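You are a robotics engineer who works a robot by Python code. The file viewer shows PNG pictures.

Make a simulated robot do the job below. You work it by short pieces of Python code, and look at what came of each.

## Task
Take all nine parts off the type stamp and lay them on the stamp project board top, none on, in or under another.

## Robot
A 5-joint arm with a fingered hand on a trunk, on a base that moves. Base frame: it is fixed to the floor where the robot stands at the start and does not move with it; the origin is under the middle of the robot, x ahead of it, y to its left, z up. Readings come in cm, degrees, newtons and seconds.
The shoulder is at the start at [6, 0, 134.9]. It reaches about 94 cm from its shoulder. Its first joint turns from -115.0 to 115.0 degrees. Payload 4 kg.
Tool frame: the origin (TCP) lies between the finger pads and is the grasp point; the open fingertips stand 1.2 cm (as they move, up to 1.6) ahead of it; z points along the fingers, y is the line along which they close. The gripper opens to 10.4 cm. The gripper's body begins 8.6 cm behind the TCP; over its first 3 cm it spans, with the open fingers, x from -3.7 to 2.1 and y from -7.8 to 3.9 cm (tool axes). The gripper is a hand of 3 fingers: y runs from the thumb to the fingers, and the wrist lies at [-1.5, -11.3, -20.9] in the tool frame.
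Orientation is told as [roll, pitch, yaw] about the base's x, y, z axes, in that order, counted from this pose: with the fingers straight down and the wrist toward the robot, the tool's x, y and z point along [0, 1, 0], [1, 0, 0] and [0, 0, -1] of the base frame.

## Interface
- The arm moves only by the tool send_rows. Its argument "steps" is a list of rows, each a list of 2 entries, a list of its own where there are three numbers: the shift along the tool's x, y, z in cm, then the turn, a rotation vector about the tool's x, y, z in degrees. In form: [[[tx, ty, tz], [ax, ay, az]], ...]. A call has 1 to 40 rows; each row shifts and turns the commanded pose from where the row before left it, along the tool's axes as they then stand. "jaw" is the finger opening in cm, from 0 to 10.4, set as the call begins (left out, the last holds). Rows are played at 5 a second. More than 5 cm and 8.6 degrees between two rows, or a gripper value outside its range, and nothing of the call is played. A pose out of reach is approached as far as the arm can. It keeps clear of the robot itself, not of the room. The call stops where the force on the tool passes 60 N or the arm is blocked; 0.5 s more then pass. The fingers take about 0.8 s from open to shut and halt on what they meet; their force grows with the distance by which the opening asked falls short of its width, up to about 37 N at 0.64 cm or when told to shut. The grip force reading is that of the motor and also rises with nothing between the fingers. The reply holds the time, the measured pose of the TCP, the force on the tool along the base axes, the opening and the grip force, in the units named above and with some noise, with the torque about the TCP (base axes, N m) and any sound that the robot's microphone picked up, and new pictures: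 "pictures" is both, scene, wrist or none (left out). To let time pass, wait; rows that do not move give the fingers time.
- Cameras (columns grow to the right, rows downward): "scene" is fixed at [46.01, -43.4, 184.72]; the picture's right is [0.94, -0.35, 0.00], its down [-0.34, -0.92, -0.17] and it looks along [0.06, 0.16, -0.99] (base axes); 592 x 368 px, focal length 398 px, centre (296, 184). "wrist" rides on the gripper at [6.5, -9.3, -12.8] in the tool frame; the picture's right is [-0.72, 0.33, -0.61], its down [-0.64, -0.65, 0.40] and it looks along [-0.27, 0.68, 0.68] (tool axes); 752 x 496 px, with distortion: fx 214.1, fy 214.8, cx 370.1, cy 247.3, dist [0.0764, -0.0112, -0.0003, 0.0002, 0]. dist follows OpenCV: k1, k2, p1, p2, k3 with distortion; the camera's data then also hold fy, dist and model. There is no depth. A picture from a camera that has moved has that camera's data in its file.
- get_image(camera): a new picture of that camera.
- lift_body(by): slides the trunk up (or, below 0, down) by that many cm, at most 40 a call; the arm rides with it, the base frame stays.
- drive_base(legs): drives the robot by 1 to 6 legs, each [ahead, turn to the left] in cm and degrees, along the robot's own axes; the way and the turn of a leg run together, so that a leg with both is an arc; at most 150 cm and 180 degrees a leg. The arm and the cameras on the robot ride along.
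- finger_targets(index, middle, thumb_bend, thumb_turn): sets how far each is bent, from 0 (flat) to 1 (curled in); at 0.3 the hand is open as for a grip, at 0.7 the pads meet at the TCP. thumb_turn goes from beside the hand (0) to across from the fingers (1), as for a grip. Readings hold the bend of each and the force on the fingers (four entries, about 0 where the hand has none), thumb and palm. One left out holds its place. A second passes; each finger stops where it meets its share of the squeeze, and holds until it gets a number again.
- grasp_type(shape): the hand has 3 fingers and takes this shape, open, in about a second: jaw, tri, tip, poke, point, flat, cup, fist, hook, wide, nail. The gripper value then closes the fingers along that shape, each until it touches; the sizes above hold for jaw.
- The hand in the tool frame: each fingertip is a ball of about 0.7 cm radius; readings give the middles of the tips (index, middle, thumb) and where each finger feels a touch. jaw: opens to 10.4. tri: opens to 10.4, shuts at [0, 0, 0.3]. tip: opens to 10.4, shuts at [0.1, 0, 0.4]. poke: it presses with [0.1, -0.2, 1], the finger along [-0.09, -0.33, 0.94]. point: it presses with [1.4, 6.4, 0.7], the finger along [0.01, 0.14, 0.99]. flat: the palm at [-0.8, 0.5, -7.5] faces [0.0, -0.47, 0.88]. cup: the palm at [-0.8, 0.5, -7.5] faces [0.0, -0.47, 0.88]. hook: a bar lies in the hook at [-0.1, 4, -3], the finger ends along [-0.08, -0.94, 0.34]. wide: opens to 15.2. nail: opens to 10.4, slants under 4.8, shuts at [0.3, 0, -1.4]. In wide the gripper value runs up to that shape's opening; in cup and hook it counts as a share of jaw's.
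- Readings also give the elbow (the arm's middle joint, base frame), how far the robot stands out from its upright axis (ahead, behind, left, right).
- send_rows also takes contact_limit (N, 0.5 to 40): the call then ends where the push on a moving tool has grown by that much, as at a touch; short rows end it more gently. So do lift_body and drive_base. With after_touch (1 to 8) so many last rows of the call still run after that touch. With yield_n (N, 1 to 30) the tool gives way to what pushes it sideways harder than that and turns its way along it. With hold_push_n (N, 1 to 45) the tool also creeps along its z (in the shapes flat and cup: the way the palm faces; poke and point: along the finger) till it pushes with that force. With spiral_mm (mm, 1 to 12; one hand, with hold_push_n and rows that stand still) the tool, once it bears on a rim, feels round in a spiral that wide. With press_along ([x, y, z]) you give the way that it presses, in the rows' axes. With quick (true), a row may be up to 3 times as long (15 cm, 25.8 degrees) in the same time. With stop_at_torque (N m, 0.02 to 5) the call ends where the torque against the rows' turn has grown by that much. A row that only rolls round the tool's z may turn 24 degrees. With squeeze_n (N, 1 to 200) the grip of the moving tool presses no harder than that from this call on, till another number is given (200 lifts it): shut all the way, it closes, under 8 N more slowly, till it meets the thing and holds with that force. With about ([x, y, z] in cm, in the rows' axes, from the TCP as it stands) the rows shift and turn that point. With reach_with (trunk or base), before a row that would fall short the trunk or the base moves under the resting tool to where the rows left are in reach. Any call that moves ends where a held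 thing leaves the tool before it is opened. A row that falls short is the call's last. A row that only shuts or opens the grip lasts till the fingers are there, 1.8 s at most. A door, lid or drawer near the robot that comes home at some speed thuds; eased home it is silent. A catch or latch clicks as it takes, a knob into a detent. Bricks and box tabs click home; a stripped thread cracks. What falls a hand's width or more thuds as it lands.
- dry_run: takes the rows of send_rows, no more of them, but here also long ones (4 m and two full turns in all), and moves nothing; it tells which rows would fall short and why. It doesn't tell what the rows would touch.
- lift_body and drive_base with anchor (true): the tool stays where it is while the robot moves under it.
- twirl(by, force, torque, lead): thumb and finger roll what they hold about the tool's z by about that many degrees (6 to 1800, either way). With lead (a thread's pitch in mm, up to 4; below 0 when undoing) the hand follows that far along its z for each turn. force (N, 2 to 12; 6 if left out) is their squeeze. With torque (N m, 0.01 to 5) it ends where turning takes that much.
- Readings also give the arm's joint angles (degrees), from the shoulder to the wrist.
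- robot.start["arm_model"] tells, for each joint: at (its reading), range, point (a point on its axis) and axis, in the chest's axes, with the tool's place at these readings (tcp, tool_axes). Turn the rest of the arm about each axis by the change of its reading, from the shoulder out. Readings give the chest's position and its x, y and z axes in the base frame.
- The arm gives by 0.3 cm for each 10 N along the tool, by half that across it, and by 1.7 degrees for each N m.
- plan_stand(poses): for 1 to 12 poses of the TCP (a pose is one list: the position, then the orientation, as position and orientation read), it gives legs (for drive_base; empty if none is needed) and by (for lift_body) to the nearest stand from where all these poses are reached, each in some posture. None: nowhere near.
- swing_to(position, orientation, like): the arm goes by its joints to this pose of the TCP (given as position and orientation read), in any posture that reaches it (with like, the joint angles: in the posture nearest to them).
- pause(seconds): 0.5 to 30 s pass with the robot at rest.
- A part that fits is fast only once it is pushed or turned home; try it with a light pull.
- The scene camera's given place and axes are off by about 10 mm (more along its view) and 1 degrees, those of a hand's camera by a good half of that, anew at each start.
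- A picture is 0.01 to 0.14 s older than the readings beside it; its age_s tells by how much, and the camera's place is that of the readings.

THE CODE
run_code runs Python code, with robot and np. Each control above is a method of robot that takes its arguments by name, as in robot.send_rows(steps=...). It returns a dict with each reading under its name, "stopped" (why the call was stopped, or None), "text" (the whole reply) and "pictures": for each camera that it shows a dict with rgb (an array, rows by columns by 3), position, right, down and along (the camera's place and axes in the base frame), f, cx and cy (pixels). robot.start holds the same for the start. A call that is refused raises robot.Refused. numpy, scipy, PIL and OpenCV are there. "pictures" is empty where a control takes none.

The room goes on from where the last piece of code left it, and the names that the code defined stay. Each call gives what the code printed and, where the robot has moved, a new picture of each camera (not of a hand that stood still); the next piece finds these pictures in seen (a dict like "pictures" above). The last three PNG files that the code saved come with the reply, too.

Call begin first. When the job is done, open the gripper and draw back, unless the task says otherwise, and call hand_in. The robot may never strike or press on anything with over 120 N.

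Request:
begin()

```text
The code runs in /workdir/runs/start0.
clock: 0.0
position: [40.04, -19.73, 102.08]
orientation: [2.7, -28.5, -34.8]
ft_force: [-1.0, 0.2, 0.1]
ft_torque: [-0.01, 0.01, 0.01]
finger_gap: 10.34
finger_force: 0.1
shape: jaw
bend: [0.3, 0.3, 0.3, 0.97]
finger forces: [0.0, 0.0, 0.0, 0.0, 0.0, 0.1]
fingertips: [[0.58, 5.8, 0.3], [-1.08, 5.92, 0.35], [0.0, -5.89, 0.22]]
joint angles: [32.5, 59.9, 0.0, 145.5, 0.0, -91.0, 2.5]
elbow: [32.04, -16.81, 149.06]
trunk travel left (down, up): [-86.2, 12.8]
robot x, y, heading: [-0.13, -0.16, 0.1]
stands out: [46.0, 28.6, 32.6, 32.6]
chest position: [-0.05, -0.04, 134.93]
chest axes: [[1.0, 0.0, 0.0], [0.0, 1.0, 0.0], [0.0, 0.0, 1.0]]
at 0 s; pictures: scene, wrist
```

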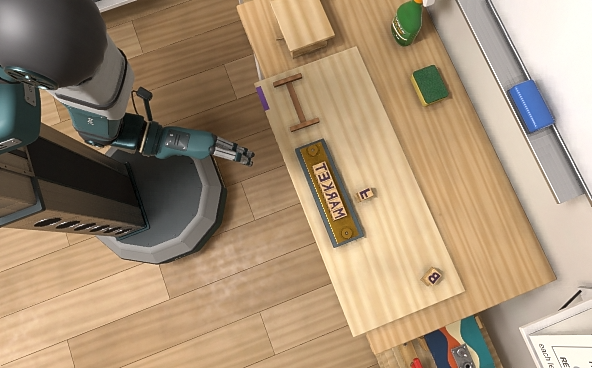

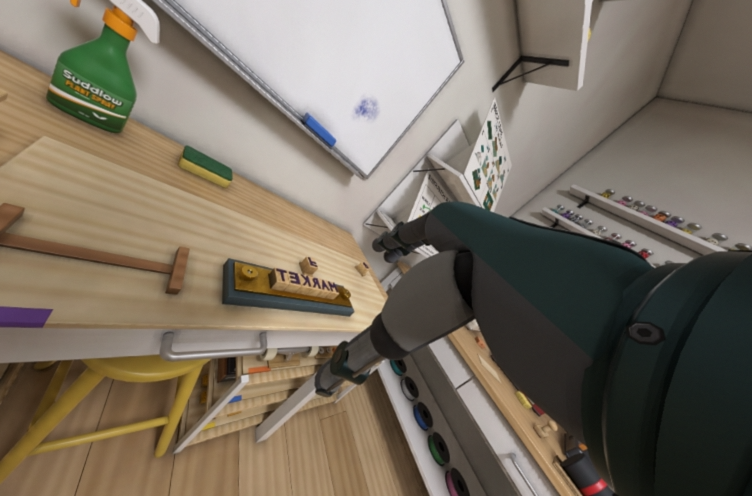

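```python
import numpy as np, cv2
from PIL import Image
s=robot.start
for k,v in s.items():
    if k not in('pictures','text'): print(k,v)
for c,p in s['pictures'].items():
    print(c,{k:v for k,v in p.items() if k!='rgb'})
def crop(p,box,sc,name):
    im=Image.fromarray(p['rgb'] if isinstance(p,dict) else p).crop(box)
    im=im.resize((int(im.width*sc),int(im.height*sc)),Image.LANCZOS); im.save(name)
crop(s['pictures']['scene'],(250,40,480,340),4,'a.png')
crop(s['pictures']['wrist'],(190,220,400,340),6,'b.png')
```

```text
stopped None
clock 0.0
position [40.04, -19.73, 102.08]
orientation [2.7, -28.5, -34.8]
ft_force [-1.0, 0.2, 0.1]
ft_torque [-0.01, 0.01, 0.01]
finger_gap 10.34
finger_force 0.1
shape jaw
bend [0.3, 0.3, 0.3, 0.97]
finger forces [0.0, 0.0, 0.0, 0.0, 0.0, 0.1]
fingertips [[0.58, 5.8, 0.3], [-1.08, 5.92, 0.35], [0.0, -5.89, 0.22]]
joint angles [32.5, 59.9, 0.0, 145.5, 0.0, -91.0, 2.5]
elbow [32.04, -16.81, 149.06]
trunk travel left (down, up) [-86.2, 12.8]
robot x, y, heading [-0.13, -0.16, 0.1]
stands out [46.0, 28.6, 32.6, 32.6]
chest position [-0.05, -0.04, 134.93]
chest axes [[1.0, 0.0, 0.0], [0.0, 1.0, 0.0], [0.0, 0.0, 1.0]]
arm_model {'at': [32.52, 59.93, 0.0, 145.51, 0.0, -91.04, 2.5], 'range': [[-112.0, 112.0], [-18.0, 155.0], [0.0, 0.0], [2.0, 147.0], [0.0, 0.0], [-115.0, 115.0], [-172.0, 172.0]], 'point': [[6.0, 0.0, -9.99], [6.0, 0.0, 0.01], [13.43, -4.74, 5.11], [32.34, -16.79, 13.78], [31.08, -15.99, 1.92], [22.34, -10.42, -19.85], [27.71, -13.84, -22.74]], 'axis': [[0.0, 0.0, -1.0], [0.5375, 0.8432, 0.0], [0.0, 0.0, 0.0], [0.5375, 0.8432, 0.0], [0.0, 0.0, 0.0], [0.5375, 0.8432, 0.0], [0.7679, -0.4895, -0.4132]], 'slides': [False, False, False, False, False, False, False], 'tcp': [40.1, -19.77, -32.73], 'tool_axes': [[0.5522, 0.8327, 0.0397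], [0.7214, -0.5012, 0.4779], [0.4179, -0.2352, -0.8775]]}
scene {'position': array([ 46.01, -43.4 , 184.72]), 'right': array([ 0.9382, -0.346 ,  0.    ]), 'down': array([-0.341 , -0.9247, -0.1689]), 'along': array([ 0.0584,  0.1585, -0.9856]), 'f': 397.9, 'cx': 296.0, 'cy': 184.0, 'age_s': 0.031}
wrist {'position': array([ 31.59,  -6.67, 109.19]), 'right': array([-0.4186, -0.6181,  0.6653]), 'down': array([-0.6548, -0.3022, -0.6928]), 'along': array([ 0.6293, -0.7257, -0.2782]), 'f': 214.1, 'cx': 370.1, 'cy': 247.3, 'fy': 214.8, 'dist': array([ 0.0764, -0.0112, -0.0003,  0.0002,  0.    ]), 'model': 'radial', 'age_s': 0.018}
at 0 s; pictures: a.png, b.png
```

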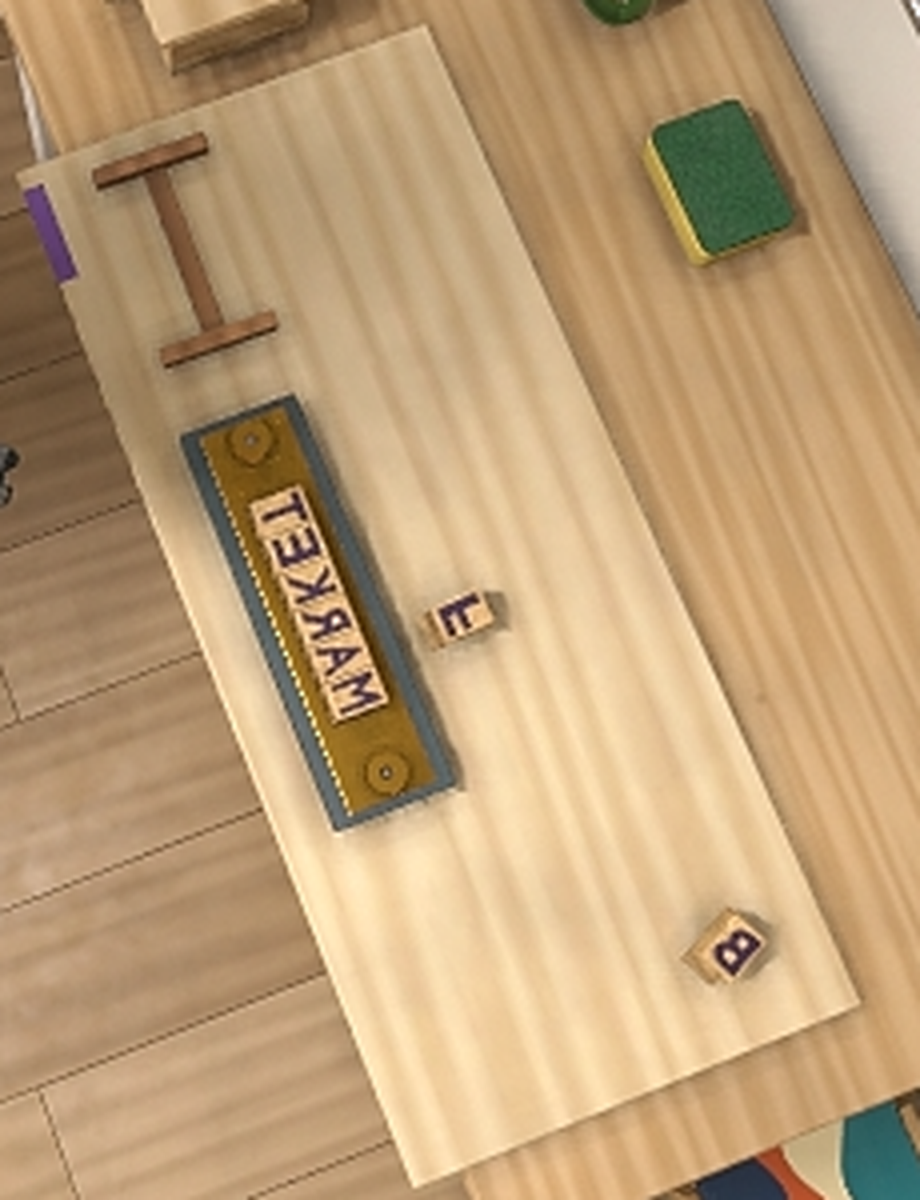

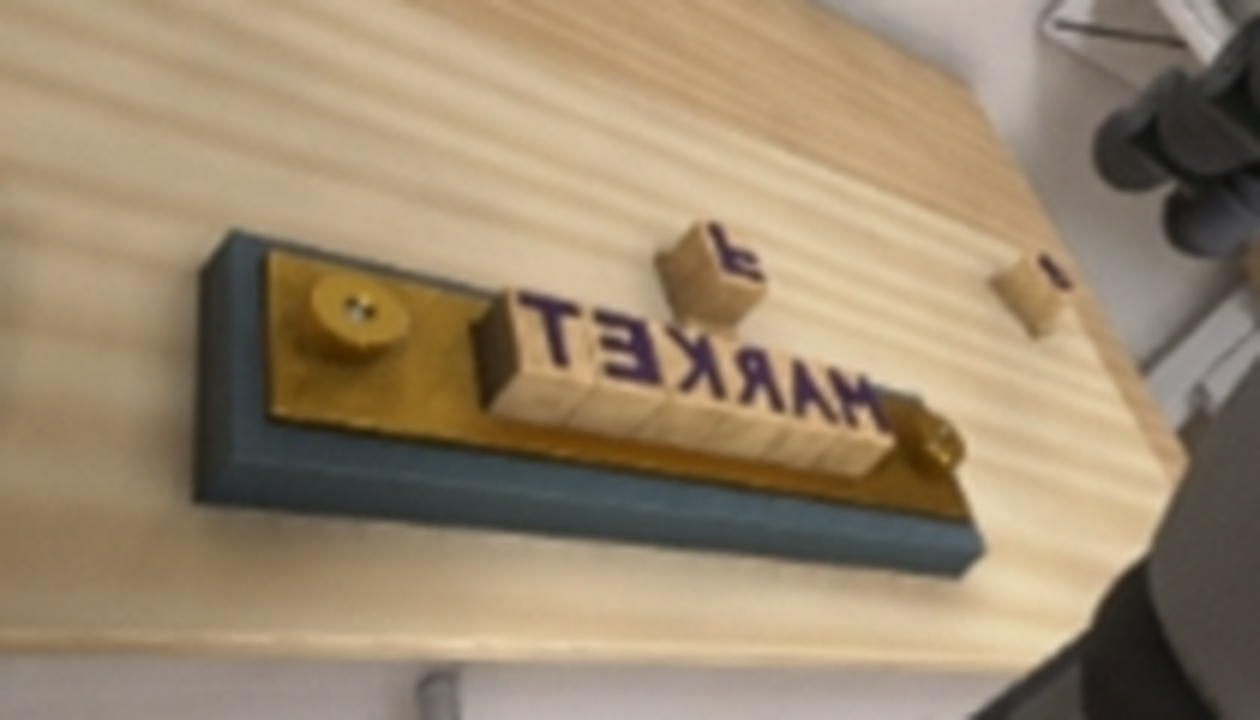

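```python
from scipy.spatial.transform import Rotation as Rot
np.set_printoptions(precision=2,suppress=True,linewidth=150)
def ray(p,uv):
    u,v=uv
    if 'dist' in p:
        K=np.array([[p['f'],0,p['cx']],[0,p['fy'],p['cy']],[0,0,1]])
        x,y=cv2.undistortPointsIter(np.array([[[u,v]]],float),K,np.array(p['dist']),None,None,(3,100,1e-9))[0,0]
    else: x,y=(u-p['cx'])/p['f'],(v-p['cy'])/p['f']
    d=np.array(p['right'])*x+np.array(p['down'])*y+np.array(p['along'])
    return np.array(p['position'],float),d/np.linalg.norm(d)
def proj(p,P):
    P=np.atleast_2d(P)-np.array(p['position'])
    c=np.stack([P@p['right'],P@p['down'],P@p['along']],1)
    x,y=c[:,0]/c[:,2],c[:,1]/c[:,2]
    if 'dist' in p:
        k1,k2,p1,p2,k3=p['dist']; r2=x*x+y*y; s=1+k1*r2+k2*r2*r2+k3*r2**3
        x,y=x*s+2*p1*x*y+p2*(r2+2*x*x), y*s+p1*(r2+2*y*y)+2*p2*x*y
    return np.stack([p['f']*x+p['cx'],p.get('fy',p['f'])*y+p['cy']],1)
def tri(*obs):
    A=np.zeros((3,3));b=np.zeros(3);rs=[ray(p,uv) for p,uv in obs]
    for o,d in rs:
        M=np.eye(3)-np.outer(d,d);A+=M;b+=M@o
    X=np.linalg.solve(A,b)
    return X,np.array([np.linalg.norm(np.cross(X-o,d)) for o,d in rs])
def onz(p,uv,z):
    o,d=ray(p,uv);return o+d*(z-o[2])/d[2]
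S0,W0=s['pictures']['scene'],s['pictures']['wrist']
sa=lambda x,y:(250+x/4-.5,40+y/4-.5)
wb=lambda x,y:(190+x/6-.5,220+y/6-.5)
for n,a,b in [('nut1',(251,441),(360,308)),('nut2',(386,773),(942,438)),('F',(461,615),(735,255)),('B',(737,953),(1052,272)),('base c1',(181,438),(235,460)),('base c2',(296,396),(237,232)),('base c3',(336,829),(985,548)),('T corner',(252,503),(522,370)),('M corner',(338,722),(893,440))]:
    print(n,*tri((S0,sa(*a)),(W0,wb(*b))))
print('board c',*tri((S0,sa(426,26)),(W0,(44,137))))
R0=np.array([[0,1,0],[1,0,0],[0,0,-1]],float).T
def Rof(o): return Rot.from_euler('xyz',o,degrees=True).as_matrix()@R0
print(Rof(s['orientation']).T)
```

```text
nut1 [ 58.75 -20.64  84.76] [0.37 0.37]
nut2 [ 59.28 -43.36  83.86] [0.25 0.25]
F [ 67.39 -35.83  83.61] [0.46 0.46]
B [ 75.72 -61.39  83.  ] [0.39 0.39]
base c1 [ 54.71 -18.48  83.22] [0.35 0.35]
base c2 [ 62.76 -18.56  82.99] [0.54 0.54]
base c3 [ 55.37 -45.45  82.26] [0.07 0.07]
T corner [ 57.27 -24.57  85.15] [0.4 0.4]
M corner [ 57.6  -39.3   84.73] [0.13 0.13]
board c [81.27  3.02 81.07] [1.21 1.21]
[[ 0.55  0.83  0.04]
 [ 0.72 -0.5   0.48]
 [ 0.42 -0.23 -0.88]]
at 0 s; pictures: none, as the robot has not moved
```

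```python
last=s
def show(r,keys=('clock','stopped','position','orientation','ft_force','ft_torque','finger_gap','finger_force','finger forces','joint angles','robot x, y, heading','chest position')):
    print(' | '.join(f"{k}: {r.get(k)}" for k in keys))
r=robot.drive_base(legs=[[4,0],[0,-90],[24.5,0]]); last=r
print(r['text'])
```

```text
clock: 6.2
position: [-16.41, -64.04, 102.13]
orientation: [2.6, -28.6, -125.4]
ft_force: [-0.4, 0.7, 1.2]
ft_torque: [0.0, 0.02, 0.02]
finger_gap: 10.34
finger_force: 0.1
shape: jaw
bend: [0.3, 0.3, 0.3, 0.97]
finger forces: [0.1, 0.0, 0.1, 0.0, 0.1, 0.1]
fingertips: [[0.58, 5.8, 0.3], [-1.08, 5.92, 0.35], [0.0, -5.89, 0.22]]
joint angles: [32.5, 59.9, 0.0, 145.5, 0.0, -91.0, 2.5]
elbow: [-13.37, -56.15, 148.8]
trunk travel left (down, up): [-86.2, 12.8]
robot x, y, heading: [3.74, -24.69, -90.6]
stands out: [45.9, 28.6, 32.6, 32.6]
chest position: [3.73, -24.25, 134.93]
chest axes: [[-0.0108, -0.9999, 0.0009], [0.9999, -0.0108, 0.0], [0.0, 0.0009, 1.0]]
at 6 s; pictures: scene, wrist
```

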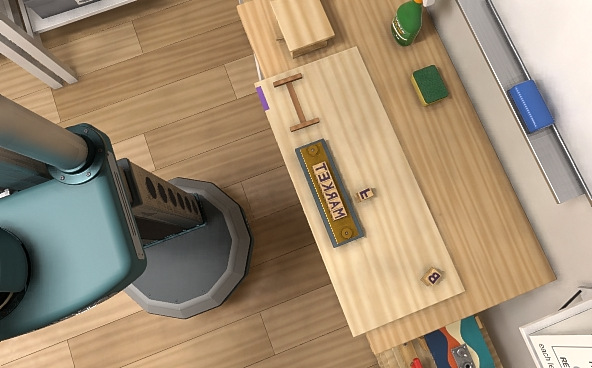

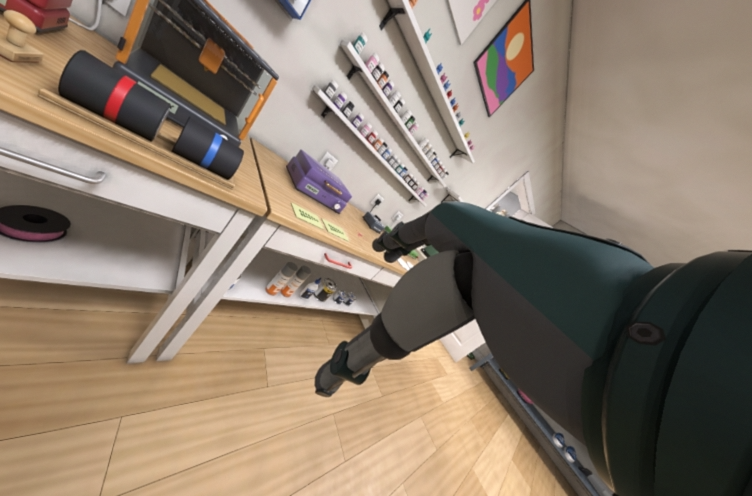

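```python
AM=s['arm_model']
def fk(q,r):
    R=np.eye(3);t=np.zeros(3)
    for i in range(7):
        a=np.array(AM['axis'][i])
        if np.linalg.norm(a)<.5: continue
        Ri=Rot.from_rotvec(a/np.linalg.norm(a)*np.radians(q[i]-AM['at'][i])).as_matrix();p=np.array(AM['point'][i])
        t=t+R@(p-Ri@p);R=R@Ri
    C=np.array(r['chest axes']).T
    T=np.array(AM['tool_axes']).T
    return np.array(r['chest position'])+C@(R@np.array(AM['tcp'])+t), Rot.from_matrix(C@R@T).as_matrix()
def ori(R): return Rot.from_matrix(R@R0.T).as_euler('xyz',degrees=True)
P,R=fk(last['joint angles'],last);print(P,ori(R))
def shoulder(r=None):
    r=r or last
    return np.array(r['chest position'])+6*np.array(r['chest axes'][0])
def yaw_for(P,r=None):
    d=np.array(P[:2])-shoulder(r)[:2]
    return np.degrees(np.arctan2(d[1],d[0])-np.arcsin(1.5/np.linalg.norm(d)))
def rows_between(poses):
    out=[]
    for (P0,Ra),(P1,Rb) in zip(poses[:-1],poses[1:]):
        out.append([[float(v) for v in Ra.T@(P1-P0)],[float(v) for v in Rot.from_matrix(Ra.T@Rb).as_rotvec(degrees=True)]])
    return out
q0=np.array(last['joint angles']);q1=q0.copy();q1[0]=-80;q1[6]=0
poses=[fk(q0+(q1-q0)*t,last) for t in np.linspace(0,1,26)]
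print(poses[-1][0],ori(poses[-1][1]))
print(robot.dry_run(steps=rows_between(poses))['text'])
```

```text
[-16.47 -64.18 102.24] [   2.63  -28.59 -125.4 ]
[ 42.64 -36.05 102.16] [ -0.06 -28.6  -10.59]
would fall short: row 17, 18, 19, 20, 21, 22, 23, 24, 25 (row 17: the arm would meet the robot's body; short by 0.7 cm and 1.0 degrees; the last pose is in reach with the trunk moved by 10.0 cm; with reach_with the robot looks for a place from which the rows are in reach)
fingertips at the last pose, as now bent (base frame): [[47.9, -36.4, 104.6], [47.8, -38.1, 104.6], [37.7, -35.1, 99.1]]
at 6 s; pictures: scene, wrist
```

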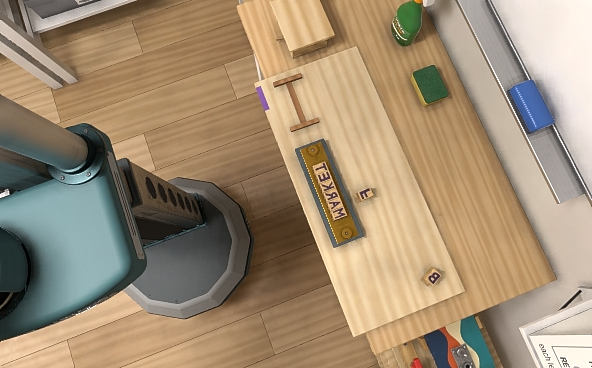

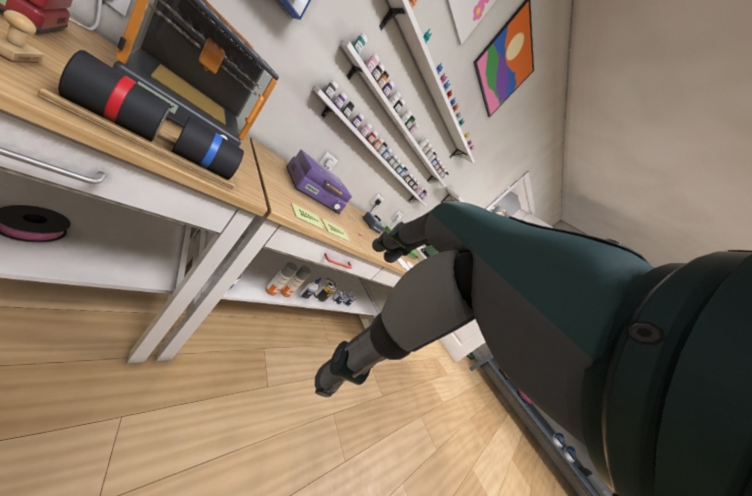

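```python
def qdown(P,r=None,q=None):
    from scipy.optimize import least_squares
    r=r or last
    q=np.array(q if q is not None else r['joint angles'],float)
    def f(x):
        qq=np.array([x[0],x[1],0,x[2],0,x[3],x[4]]);p,R=fk(qq,r)
        return np.r_[p-P,30*(R[:,2]-[0,0,-1])]
    x=least_squares(f,q[[0,1,3,5,6]]).x
    return np.array([x[0],x[1],0,x[2],0,x[3],x[4]])
q2=qdown([56,-31,100],q=[-90,60,0,120,0,-40,0]);print(q2)
q1=q2.copy();q1[0]=10
poses=[fk(q0+(q1-q0)*t,last) for t in np.linspace(0,1,10)]+[fk(q1+(q2-q1)*t,last) for t in np.linspace(0,1,28)[1:]]
print(np.array([p for p,_ in poses])[::4])
rows=rows_between(poses)
print(robot.dry_run(steps=rows)['text'])
```

```text
[-88.17  49.37   0.   115.63   0.   -22.     0.08]
[[-16.47 -64.18 102.24]
 [-12.84 -73.01  98.64]
 [ -6.47 -80.5   99.23]
 [  5.44 -82.59 100.05]
 [ 18.52 -80.47 100.04]
 [ 30.65 -75.13 100.04]
 [ 41.05 -66.91 100.03]
 [ 49.05 -56.35 100.02]
 [ 54.14 -44.12 100.01]
 [ 56.   -31.   100.  ]]
every row is in reach
fingertips at the last pose, as now bent (base frame): [[61.6, -30.6, 99.7], [61.7, -32.3, 99.6], [49.9, -30.7, 99.8]]
at 6 s; pictures: scene, wrist
```

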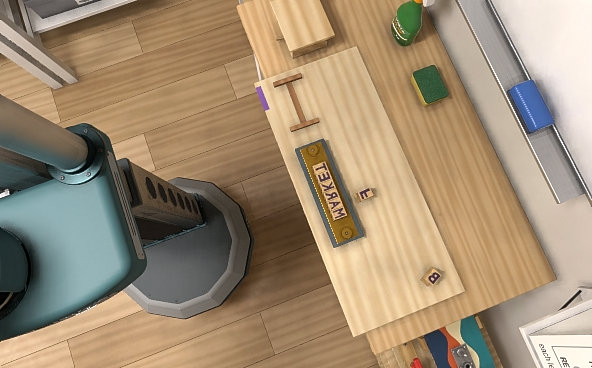

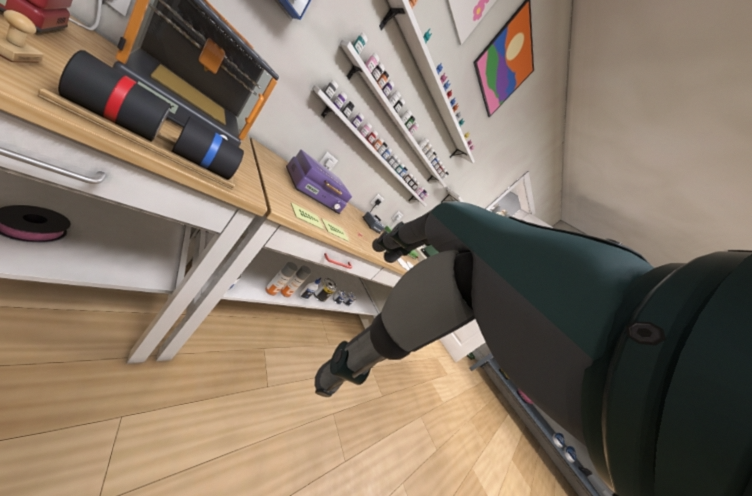

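```python
r=robot.send_rows(steps=rows);last=r;show(r)
```

```text
clock: 13.9 | stopped: None | position: [55.73, -30.88, 100.08] | orientation: [0.0, 0.0, -2.5] | ft_force: [0.3, 0.2, 0.4] | ft_torque: [-0.01, 0.02, -0.01] | finger_gap: 10.4 | finger_force: 0.0 | finger forces: [0.0, 0.0, 0.0, 0.0, 0.1, 0.0] | joint angles: [-88.2, 48.9, 0.0, 116.4, 0.0, -22.4, 0.1] | robot x, y, heading: [3.74, -24.67, -90.6] | chest position: [3.71, -24.27, 134.95]
at 14 s; pictures: scene, wrist
```

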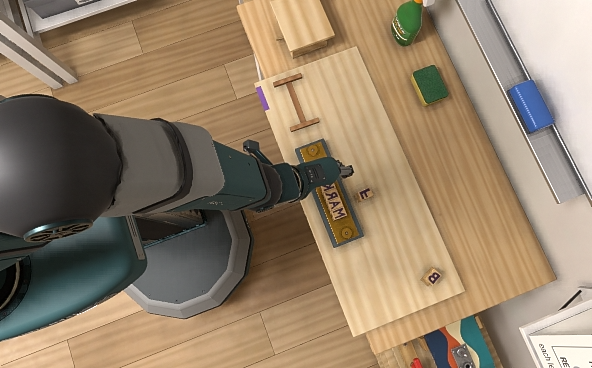

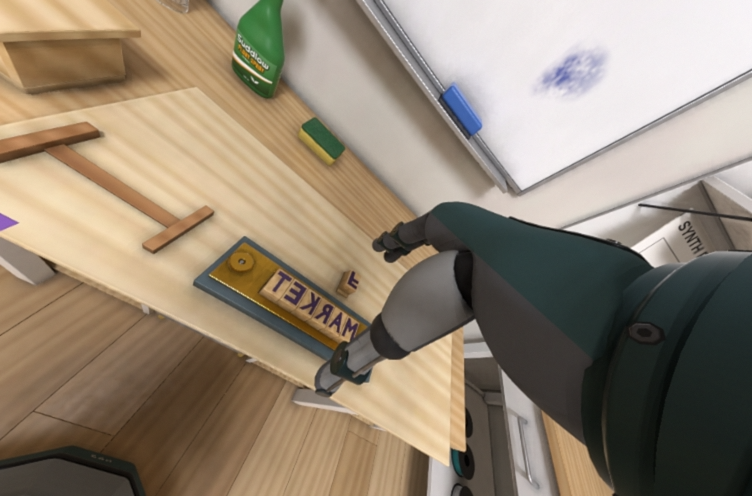

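```python
def cur(r=None):
    r=r or last
    return np.array(r['position'],float),Rof(r['orientation'])
def call(name,**k):
    global last
    r=getattr(robot,name)(**k);last=r
    extra=[l for l in r['text'].split('\n') if l.split(':')[0] not in KNOWN]
    if extra: print('  >>',' / '.join(extra))
    return r
KNOWN=set(l.split(':')[0] for l in last['text'].split('\n'))
def path(P,step=2.0,pitch=0,P0=None,Ra=None):
    if P0 is None: P0,Ra=cur()
    P=np.array(P,float)
    o0=ori(Ra)
    dy0=o0[2]-yaw_for(P0)
    n=int(max(1,np.ceil(np.linalg.norm(P-P0)/step),np.ceil(abs(pitch-o0[1])/5)))
    poses=[(P0,Ra)]
    for t in np.linspace(0,1,n+1)[1:]:
        p=P0+(P-P0)*t
        poses.append((p,Rof([o0[0]*(1-t),o0[1]*(1-t)+pitch*t,yaw_for(p)+dy0*(1-t)])))
    return rows_between(poses)
def goto(P,step=2.0,pitch=0,**k):
    r=call('send_rows',steps=path(P,step,pitch),**k)
    if r['stopped']: print('STOPPED',r['stopped'])
    return r
def brief(r=None):
    show(r or last,('clock','stopped','position','orientation','ft_force','ft_torque','finger_gap','finger_force','finger forces'))
views=[]
def snap(cam='wrist'):
    r=robot.get_image(camera=cam)
    p=r['pictures'][cam];p['tcp']=last['position'];p['ori']=last['orientation']
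    if cam=='wrist': views.append(p)
    return p
call('grasp_type',shape='nail');print(last['text'])
for P in [(56,-31,100),(60,-24,91),(60,-36,91),(60,-48,91)]:
    goto(P);brief();call('pause',seconds=0.5);snap()
for i in (1,2,3): crop(views[i],(100,130,500,450),2.5,f'v{i}.png')
```

```text
clock: 14.8
position: [55.83, -30.86, 100.12]
orientation: [0.1, 0.0, -2.5]
ft_force: [-0.2, -0.8, -0.4]
ft_torque: [0.01, 0.02, 0.0]
finger_gap: 9.8
finger_force: 0.1
shape: nail
bend: [0.31, 0.9, 0.3, 0.97]
finger forces: [0.0, 0.1, 0.0, 0.0, 0.0, 0.1]
fingertips: [[0.0, 5.78, 0.24], [-0.78, -0.28, -4.18], [0.0, -5.89, 0.22]]
joint angles: [-88.3, 49.0, 0.0, 116.3, 0.0, -22.4, 0.3]
elbow: [31.59, -31.24, 154.52]
trunk travel left (down, up): [-86.2, 12.8]
robot x, y, heading: [3.74, -24.67, -90.6]
stands out: [28.6, 28.6, 58.8, 32.6]
chest position: [3.71, -24.27, 134.95]
chest axes: [[-0.0107, -0.9999, 0.0], [0.9999, -0.0107, -0.0003], [0.0003, 0.0, 1.0]]
clock: 15.5 | stopped: None | position: [55.97, -31.04, 99.97] | orientation: [0.1, -0.1, -2.6] | ft_force: [-0.6, 0.4, -1.2] | ft_torque: [0.0, 0.01, -0.01] | finger_gap: 9.77 | finger_force: 0.1 | finger forces: [0.0, 0.1, 0.1, 0.1, 0.0, 0.0]
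  >> mean force: [-0.04, -0.13, 0.09]
clock: 18.0 | stopped: None | position: [60.09, -23.86, 90.73] | orientation: [-0.2, 0.1, 5.2] | ft_force: [0.2, 0.2, -0.2] | ft_torque: [-0.04, 0.01, -0.02] | finger_gap: 9.77 | finger_force: 0.1 | finger forces: [0.0, 0.0, 0.0, 0.0, 0.1, 0.1]
  >> mean force: [0.17, 0.3, 0.14]
clock: 20.4 | stopped: None | position: [60.04, -36.11, 91.04] | orientation: [0.0, 0.0, -7.6] | ft_force: [0.0, -0.2, 0.9] | ft_torque: [0.03, -0.04, 0.03] | finger_gap: 9.77 | finger_force: 0.0 | finger forces: [0.1, 0.1, 0.1, 0.1, 0.0, 0.0]
  >> mean force: [0.34, 0.11, -0.12]
clock: 23.2 | stopped: None | position: [59.74, -48.14, 91.15] | orientation: [-0.1, 0.3, -18.9] | ft_force: [0.3, -0.1, 1.4] | ft_torque: [-0.01, -0.02, 0.03] | finger_gap: 9.77 | finger_force: 0.0 | finger forces: [0.1, 0.0, 0.0, 0.0, 0.0, 0.0]
  >> mean force: [0.22, -0.12, -0.41]
at 24 s; pictures: scene, wrist, v1.png, v2.png, v3.png
```

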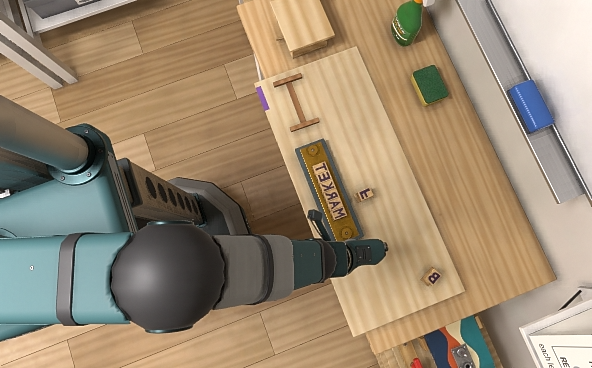

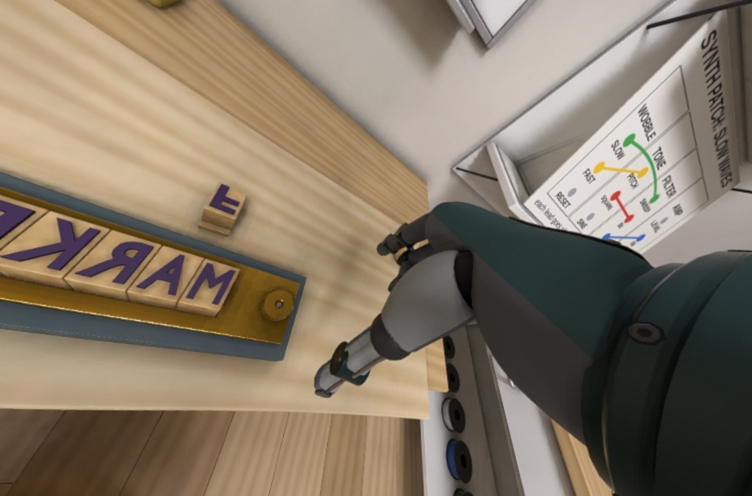

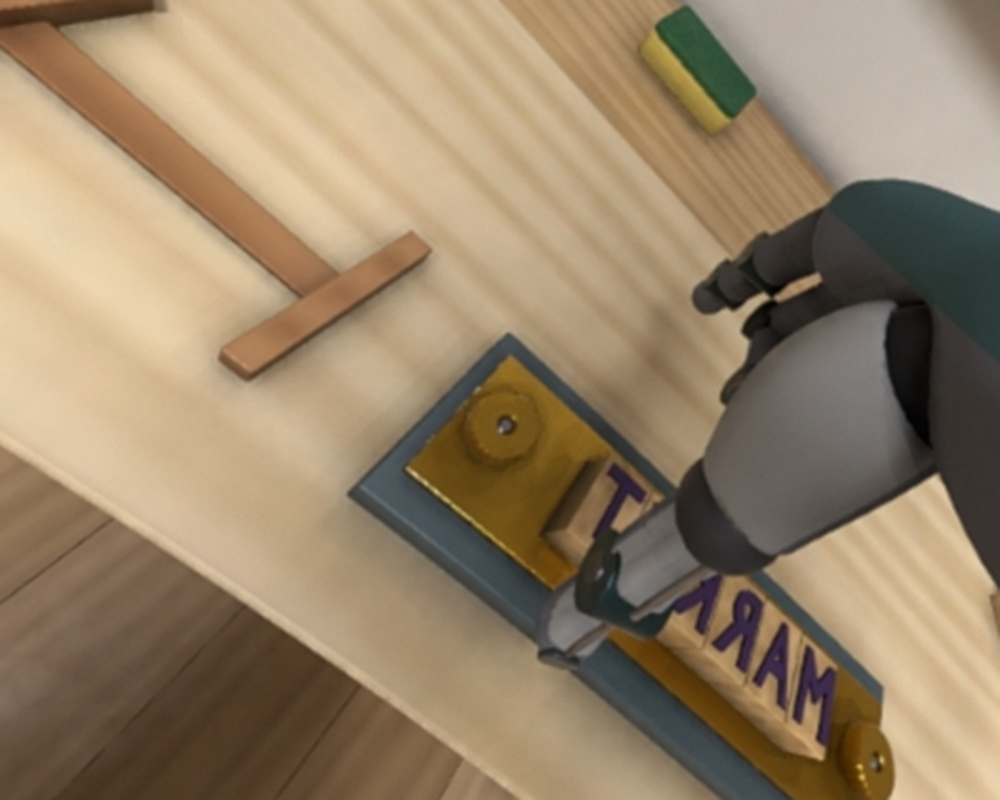

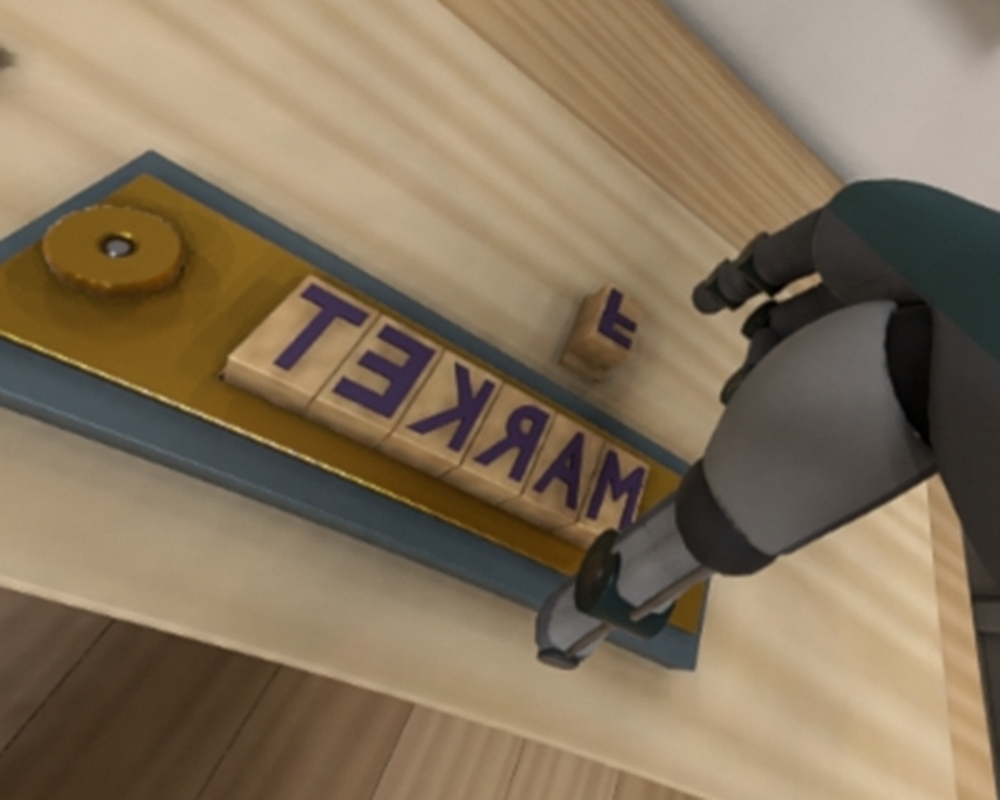

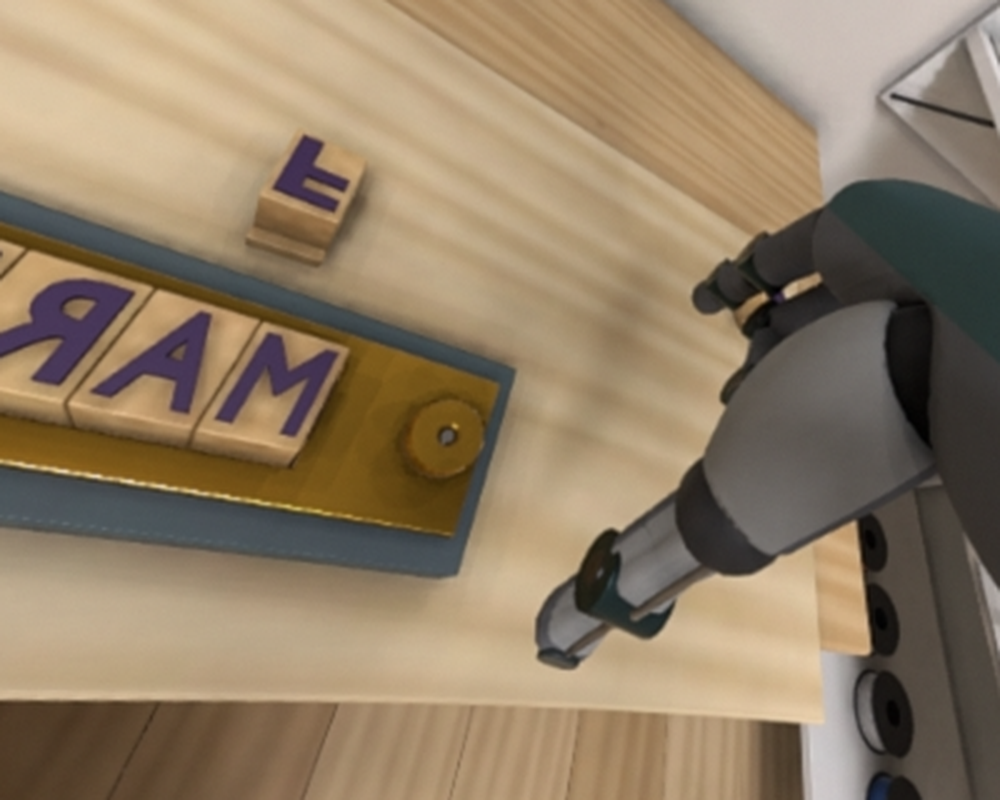

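```python
crop(views[0],(130,190,400,400),4,'a.png')
call('send_rows',steps=path((54,-44,94)));call('pause',seconds=0.5);snap()
call('send_rows',steps=path((66,-40,94)));call('pause',seconds=0.5);snap()
crop(views[4],(60,130,460,450),2.5,'b.png')
crop(views[5],(60,180,460,496),2.5,'c.png')
```

```text
>> mean force: [-0.26, -0.05, 0.16]
  >> mean force: [0.28, -0.23, 0.22]
at 30 s; pictures: scene, wrist, a.png, b.png, c.png
```

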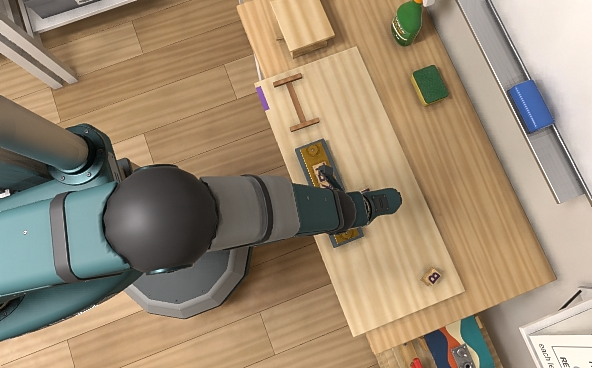

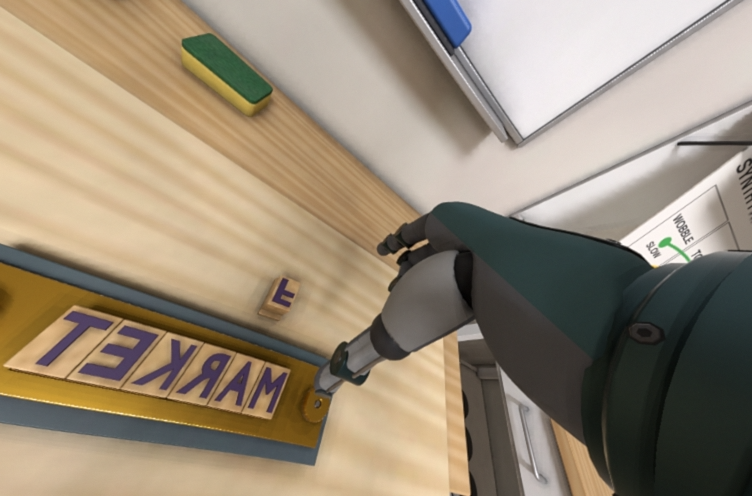

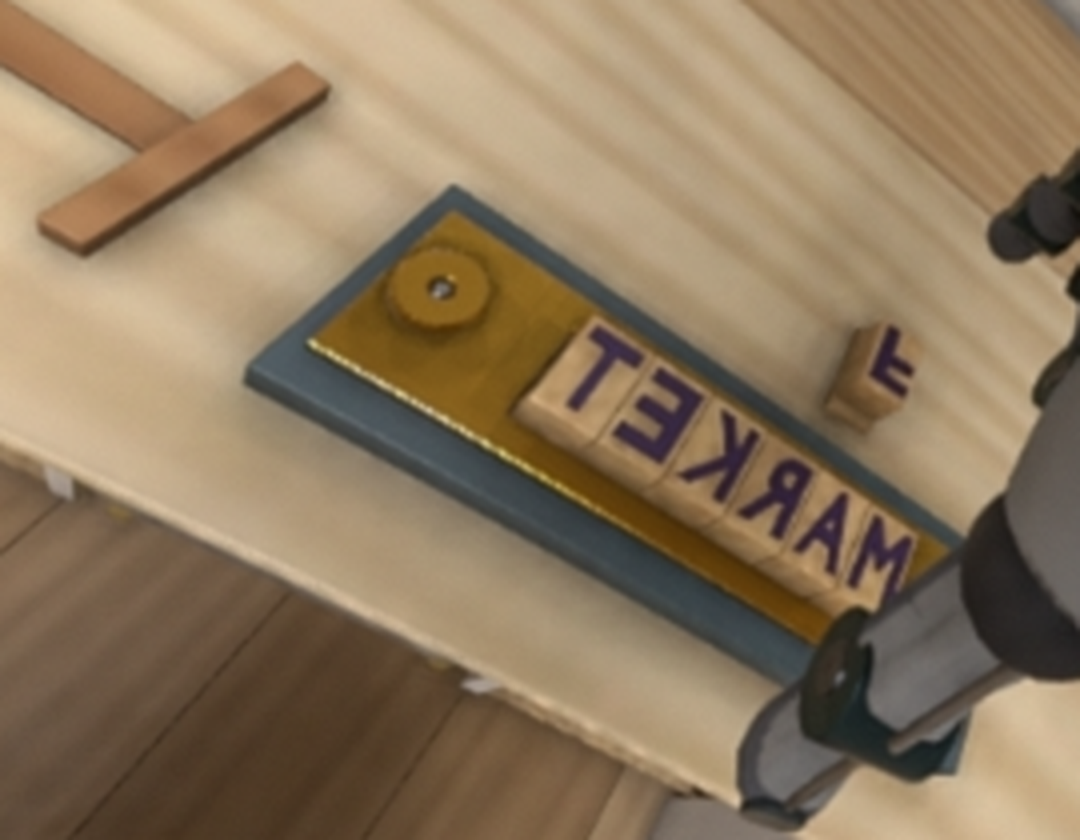

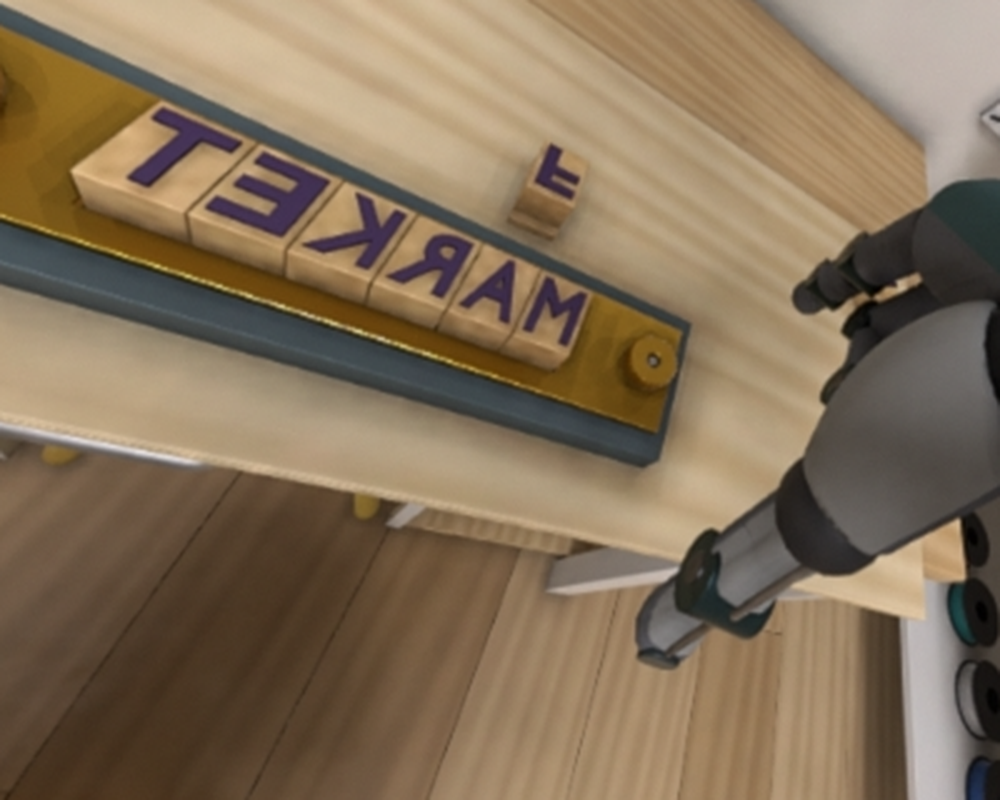

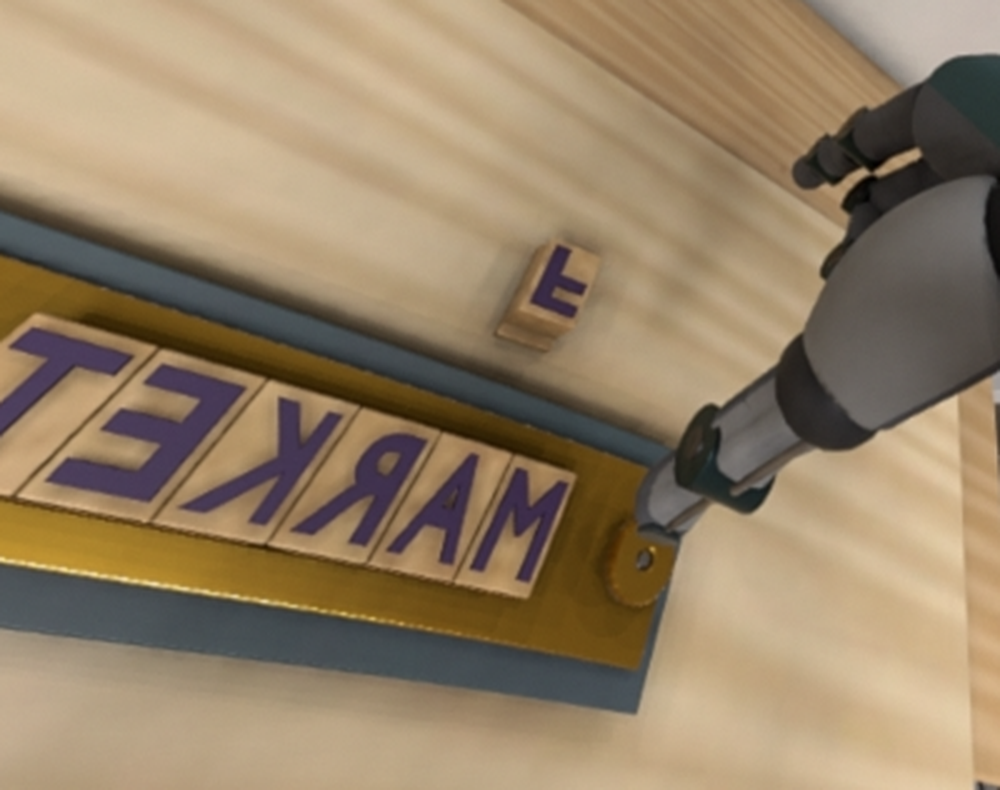

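```python
from scipy.optimize import least_squares
W0['tcp']=s['position'];W0['ori']=s['orientation']
def cv(off,sc,d): return {k:(off[0]+x/sc-.5,off[1]+y/sc-.5) for k,(x,y) in d.items()}
OBS=[(views[0],cv((130,190),4,dict(n1=(442,287),bFL=(454,184),pFL=(452,210),pNL=(307,343),TFL=(590,317),TNL=(517,402),rF=(300,61),rN=(39,220),bNL=(249,365)))|dict(bdFL=(196,87),bdNR=(449,467))),
(views[1],cv((100,130),2.5,dict(n1=(506,424),n2=(877,762),bFL=(509,333),pFL=(510,354),pNL=(406,469),TFL=(608,457),rF=(412,232),rN=(220,352),bFR=(883,690)))),
(views[2],cv((100,130),2.5,dict(n1=(118,245),bFL=(150,150),pFL=(143,173),TFL=(308,275),TNL=(228,357),MFR=(650,461),bNR=(697,668)))),
(views[3],cv((100,130),2.5,dict(n2=(448,434),bFR=(516,369),pFR=(500,383),pNR=(455,535),MFR=(349,348),MNR=(295,453),bNR=(459,573),bdNR=(824,722)))),
(views[4],cv((60,130),2.5,dict(n2=(654,359),bFR=(690,323),pFR=(682,332),pNR=(657,432),bNR=(659,457),TFL=(161,100),TNL=(72,171),MFR=(593,290),MNR=(568,349),bdNR=(925,619)))),
(views[5],cv((60,180),2.5,dict(n2=(645,558),pNR=(641,668),bNR=(637,713),TFL=(36,313),MFR=(576,472),MNR=(529,598)))),
(W0,cv((190,220),6,dict(n1=(360,308),n2=(942,438),bNL=(235,460),bFL=(237,232),bNR=(985,548),TNL=(522,370),MNR=(893,440),pFL=(268,250),pNL=(272,415),TFL=(510,288)))|dict(bdFL=(44,137)))]
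def adj(p,c):
    A=np.array([p['right'],p['down'],p['along']]).T
    q=dict(p);q['position']=np.array(p['position'])+A@c[:3]
    B=A@Rot.from_rotvec(c[3:6],degrees=True).as_matrix()
    q['right'],q['down'],q['along']=B.T
    return q
def toolcam(p):
    R=Rof(p['ori']);q=dict(p)
    q['position']=R.T@(np.array(p['position'])-p['tcp'])
    for k in('right','down','along'):q[k]=R.T@p[k]
    return q
TC=toolcam(views[1]);print(TC['position'],TC['right'],TC['down'],TC['along'])
print('tips',(proj(TC,[[0,5.78,.24],[0,-5.89,.22]])+.5-[100,130])*2.5)
names=sorted({k for _,d in OBS for k in d})
X0=np.array([tri(*[(p,d[n]) for p,d in OBS if n in d])[0] for n in names])
def res(x):
    c=x[:6];X=x[6:6+3*len(names)].reshape(-1,3);E=x[6+3*len(names):].reshape(-1,6);o=[c[:3]/.4,c[3:]/.6,(E[:,:3]/.04).ravel(),(E[:,3:]/.1).ravel()]
    for (p,d),e in zip(OBS,E):
        q=adj(p,c+e)
        o.append(((proj(q,X[[names.index(n) for n in d]])-np.array(list(d.values())))/.6).ravel())
    o.append((proj(adj(TC,c),[0,5.78,.24])[0]-cv((100,130),2.5,dict(a=(708,297)))['a'])/1.5)
    return np.concatenate(o)
sol=least_squares(res,np.r_[np.zeros(6),X0.ravel(),np.zeros(6*len(OBS))],loss='soft_l1')
CAL=sol.x[:6];print('cal',CAL,'sd',np.sqrt(np.diag(np.linalg.inv(sol.jac.T@sol.jac)))[:6],'rms',np.sqrt(np.mean(sol.fun**2)))
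PT=dict(zip(names,sol.x[6:6+3*len(names)].reshape(-1,3)))
for n,x0 in zip(names,X0):print(n,PT[n],x0)
print('tips',(proj(adj(TC,CAL),[[0,5.78,.24],[0,-5.89,.22]])+.5-[100,130])*2.5)
```

```text
[  6.55  -9.24 -12.73] [-0.72  0.33 -0.61] [-0.64 -0.65  0.4 ] [-0.27  0.68  0.68]
tips [[718.56 285.21]
 [584.37 605.07]]
cal [ 0.42 -0.3  -0.37  0.26 -0.08  0.02] sd [0.15 0.16 0.23 0.2  0.26 0.21] rms 0.6386868257982148
MFR [ 61.06 -39.72  84.98] [ 60.95 -39.8   84.22]
MNR [ 57.62 -39.66  85.22] [ 57.5  -39.67  84.58]
TFL [ 61.02 -25.29  84.92] [ 60.84 -25.37  84.4 ]
TNL [ 57.71 -25.3   84.85] [ 57.51 -25.34  84.37]
bFL [ 63.32 -19.13  82.77] [ 63.12 -19.24  82.27]
bFR [ 63.2  -45.94  82.65] [ 62.92 -45.96  82.11]
bNL [ 55.51 -19.13  82.57] [ 55.4  -19.23  82.08]
bNR [ 55.38 -45.87  82.84] [ 55.25 -45.89  82.16]
bdFL [82.53  2.46 80.35] [82.38  2.14 79.77]
bdNR [ 51.81 -67.18  80.77] [ 51.49 -66.79  80.57]
n1 [ 59.43 -21.31  84.36] [ 59.25 -21.39  83.9 ]
n2 [ 59.34 -43.71  84.32] [ 59.15 -43.74  83.72]
pFL [ 62.3  -19.72  83.2 ] [ 62.12 -19.82  82.69]
pFR [ 62.35 -45.43  82.8 ] [ 61.89 -45.36  82.6 ]
pNL [ 56.62 -19.78  83.01] [ 56.46 -19.85  82.55]
pNR [ 56.46 -45.36  83.06] [ 56.27 -45.43  82.39]
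rF [ 64.65 -13.04  81.5 ] [ 64.82 -13.04  80.36]
rN [ 56.52 -12.85  81.37] [ 56.46 -12.92  80.6 ]
tips [[707.91 295.36]
 [569.87 612.53]]
at 30 s; pictures: none, as the robot has not moved
```

```python
def ortho(p,z,xr,yr,ppc=40,cal=True,grid=1):
    q=adj(p,CAL) if (cal and 'dist' in p) else p
    xs=xr[1]-(np.arange(int((xr[1]-xr[0])*ppc))+.5)/ppc; ys=yr[1]-(np.arange(int((yr[1]-yr[0])*ppc))+.5)/ppc
    Y,X=np.meshgrid(ys,xs)
    uv=proj(q,np.stack([X.ravel(),Y.ravel(),np.full(X.size,z)],1)).reshape(*X.shape,2).astype(np.float32)
    im=cv2.remap(np.ascontiguousarray(p['rgb']),uv[...,0],uv[...,1],cv2.INTER_CUBIC)
    if grid:
        for x in np.arange(np.ceil(xr[0]/grid)*grid,xr[1],grid):
            v=int((xr[1]-x)*ppc);cv2.putText(im,f'{x:g}',(0,v+4),0,.4,(255,0,0),1)
            for y in np.arange(np.ceil(yr[0]/grid)*grid,yr[1],grid):
                cv2.circle(im,(int((yr[1]-y)*ppc),v),1,(0,255,255),-1)
        for y in np.arange(np.ceil(yr[0]/grid)*grid,yr[1],grid):
            cv2.putText(im,f'{y:g}',(int((yr[1]-y)*ppc)-14,12),0,.4,(255,0,0),1)
    return im
def save(im,n): Image.fromarray(im).save(n)
a=np.hstack([ortho(views[i],84.35,(55.5,63.5),(-25,-18),50) for i in (0,1,2)])
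b=np.hstack([ortho(views[i],84.35,(55.5,63.5),(-47,-40),50) for i in (3,4,5)])
save(np.vstack([a,b]),'a.png')
save(np.vstack([ortho(views[i],85,(55.5,63.5),(-43,-22),50) for i in (4,5)]),'b.png')
```

```text
at 30 s; pictures: a.png, b.png
```

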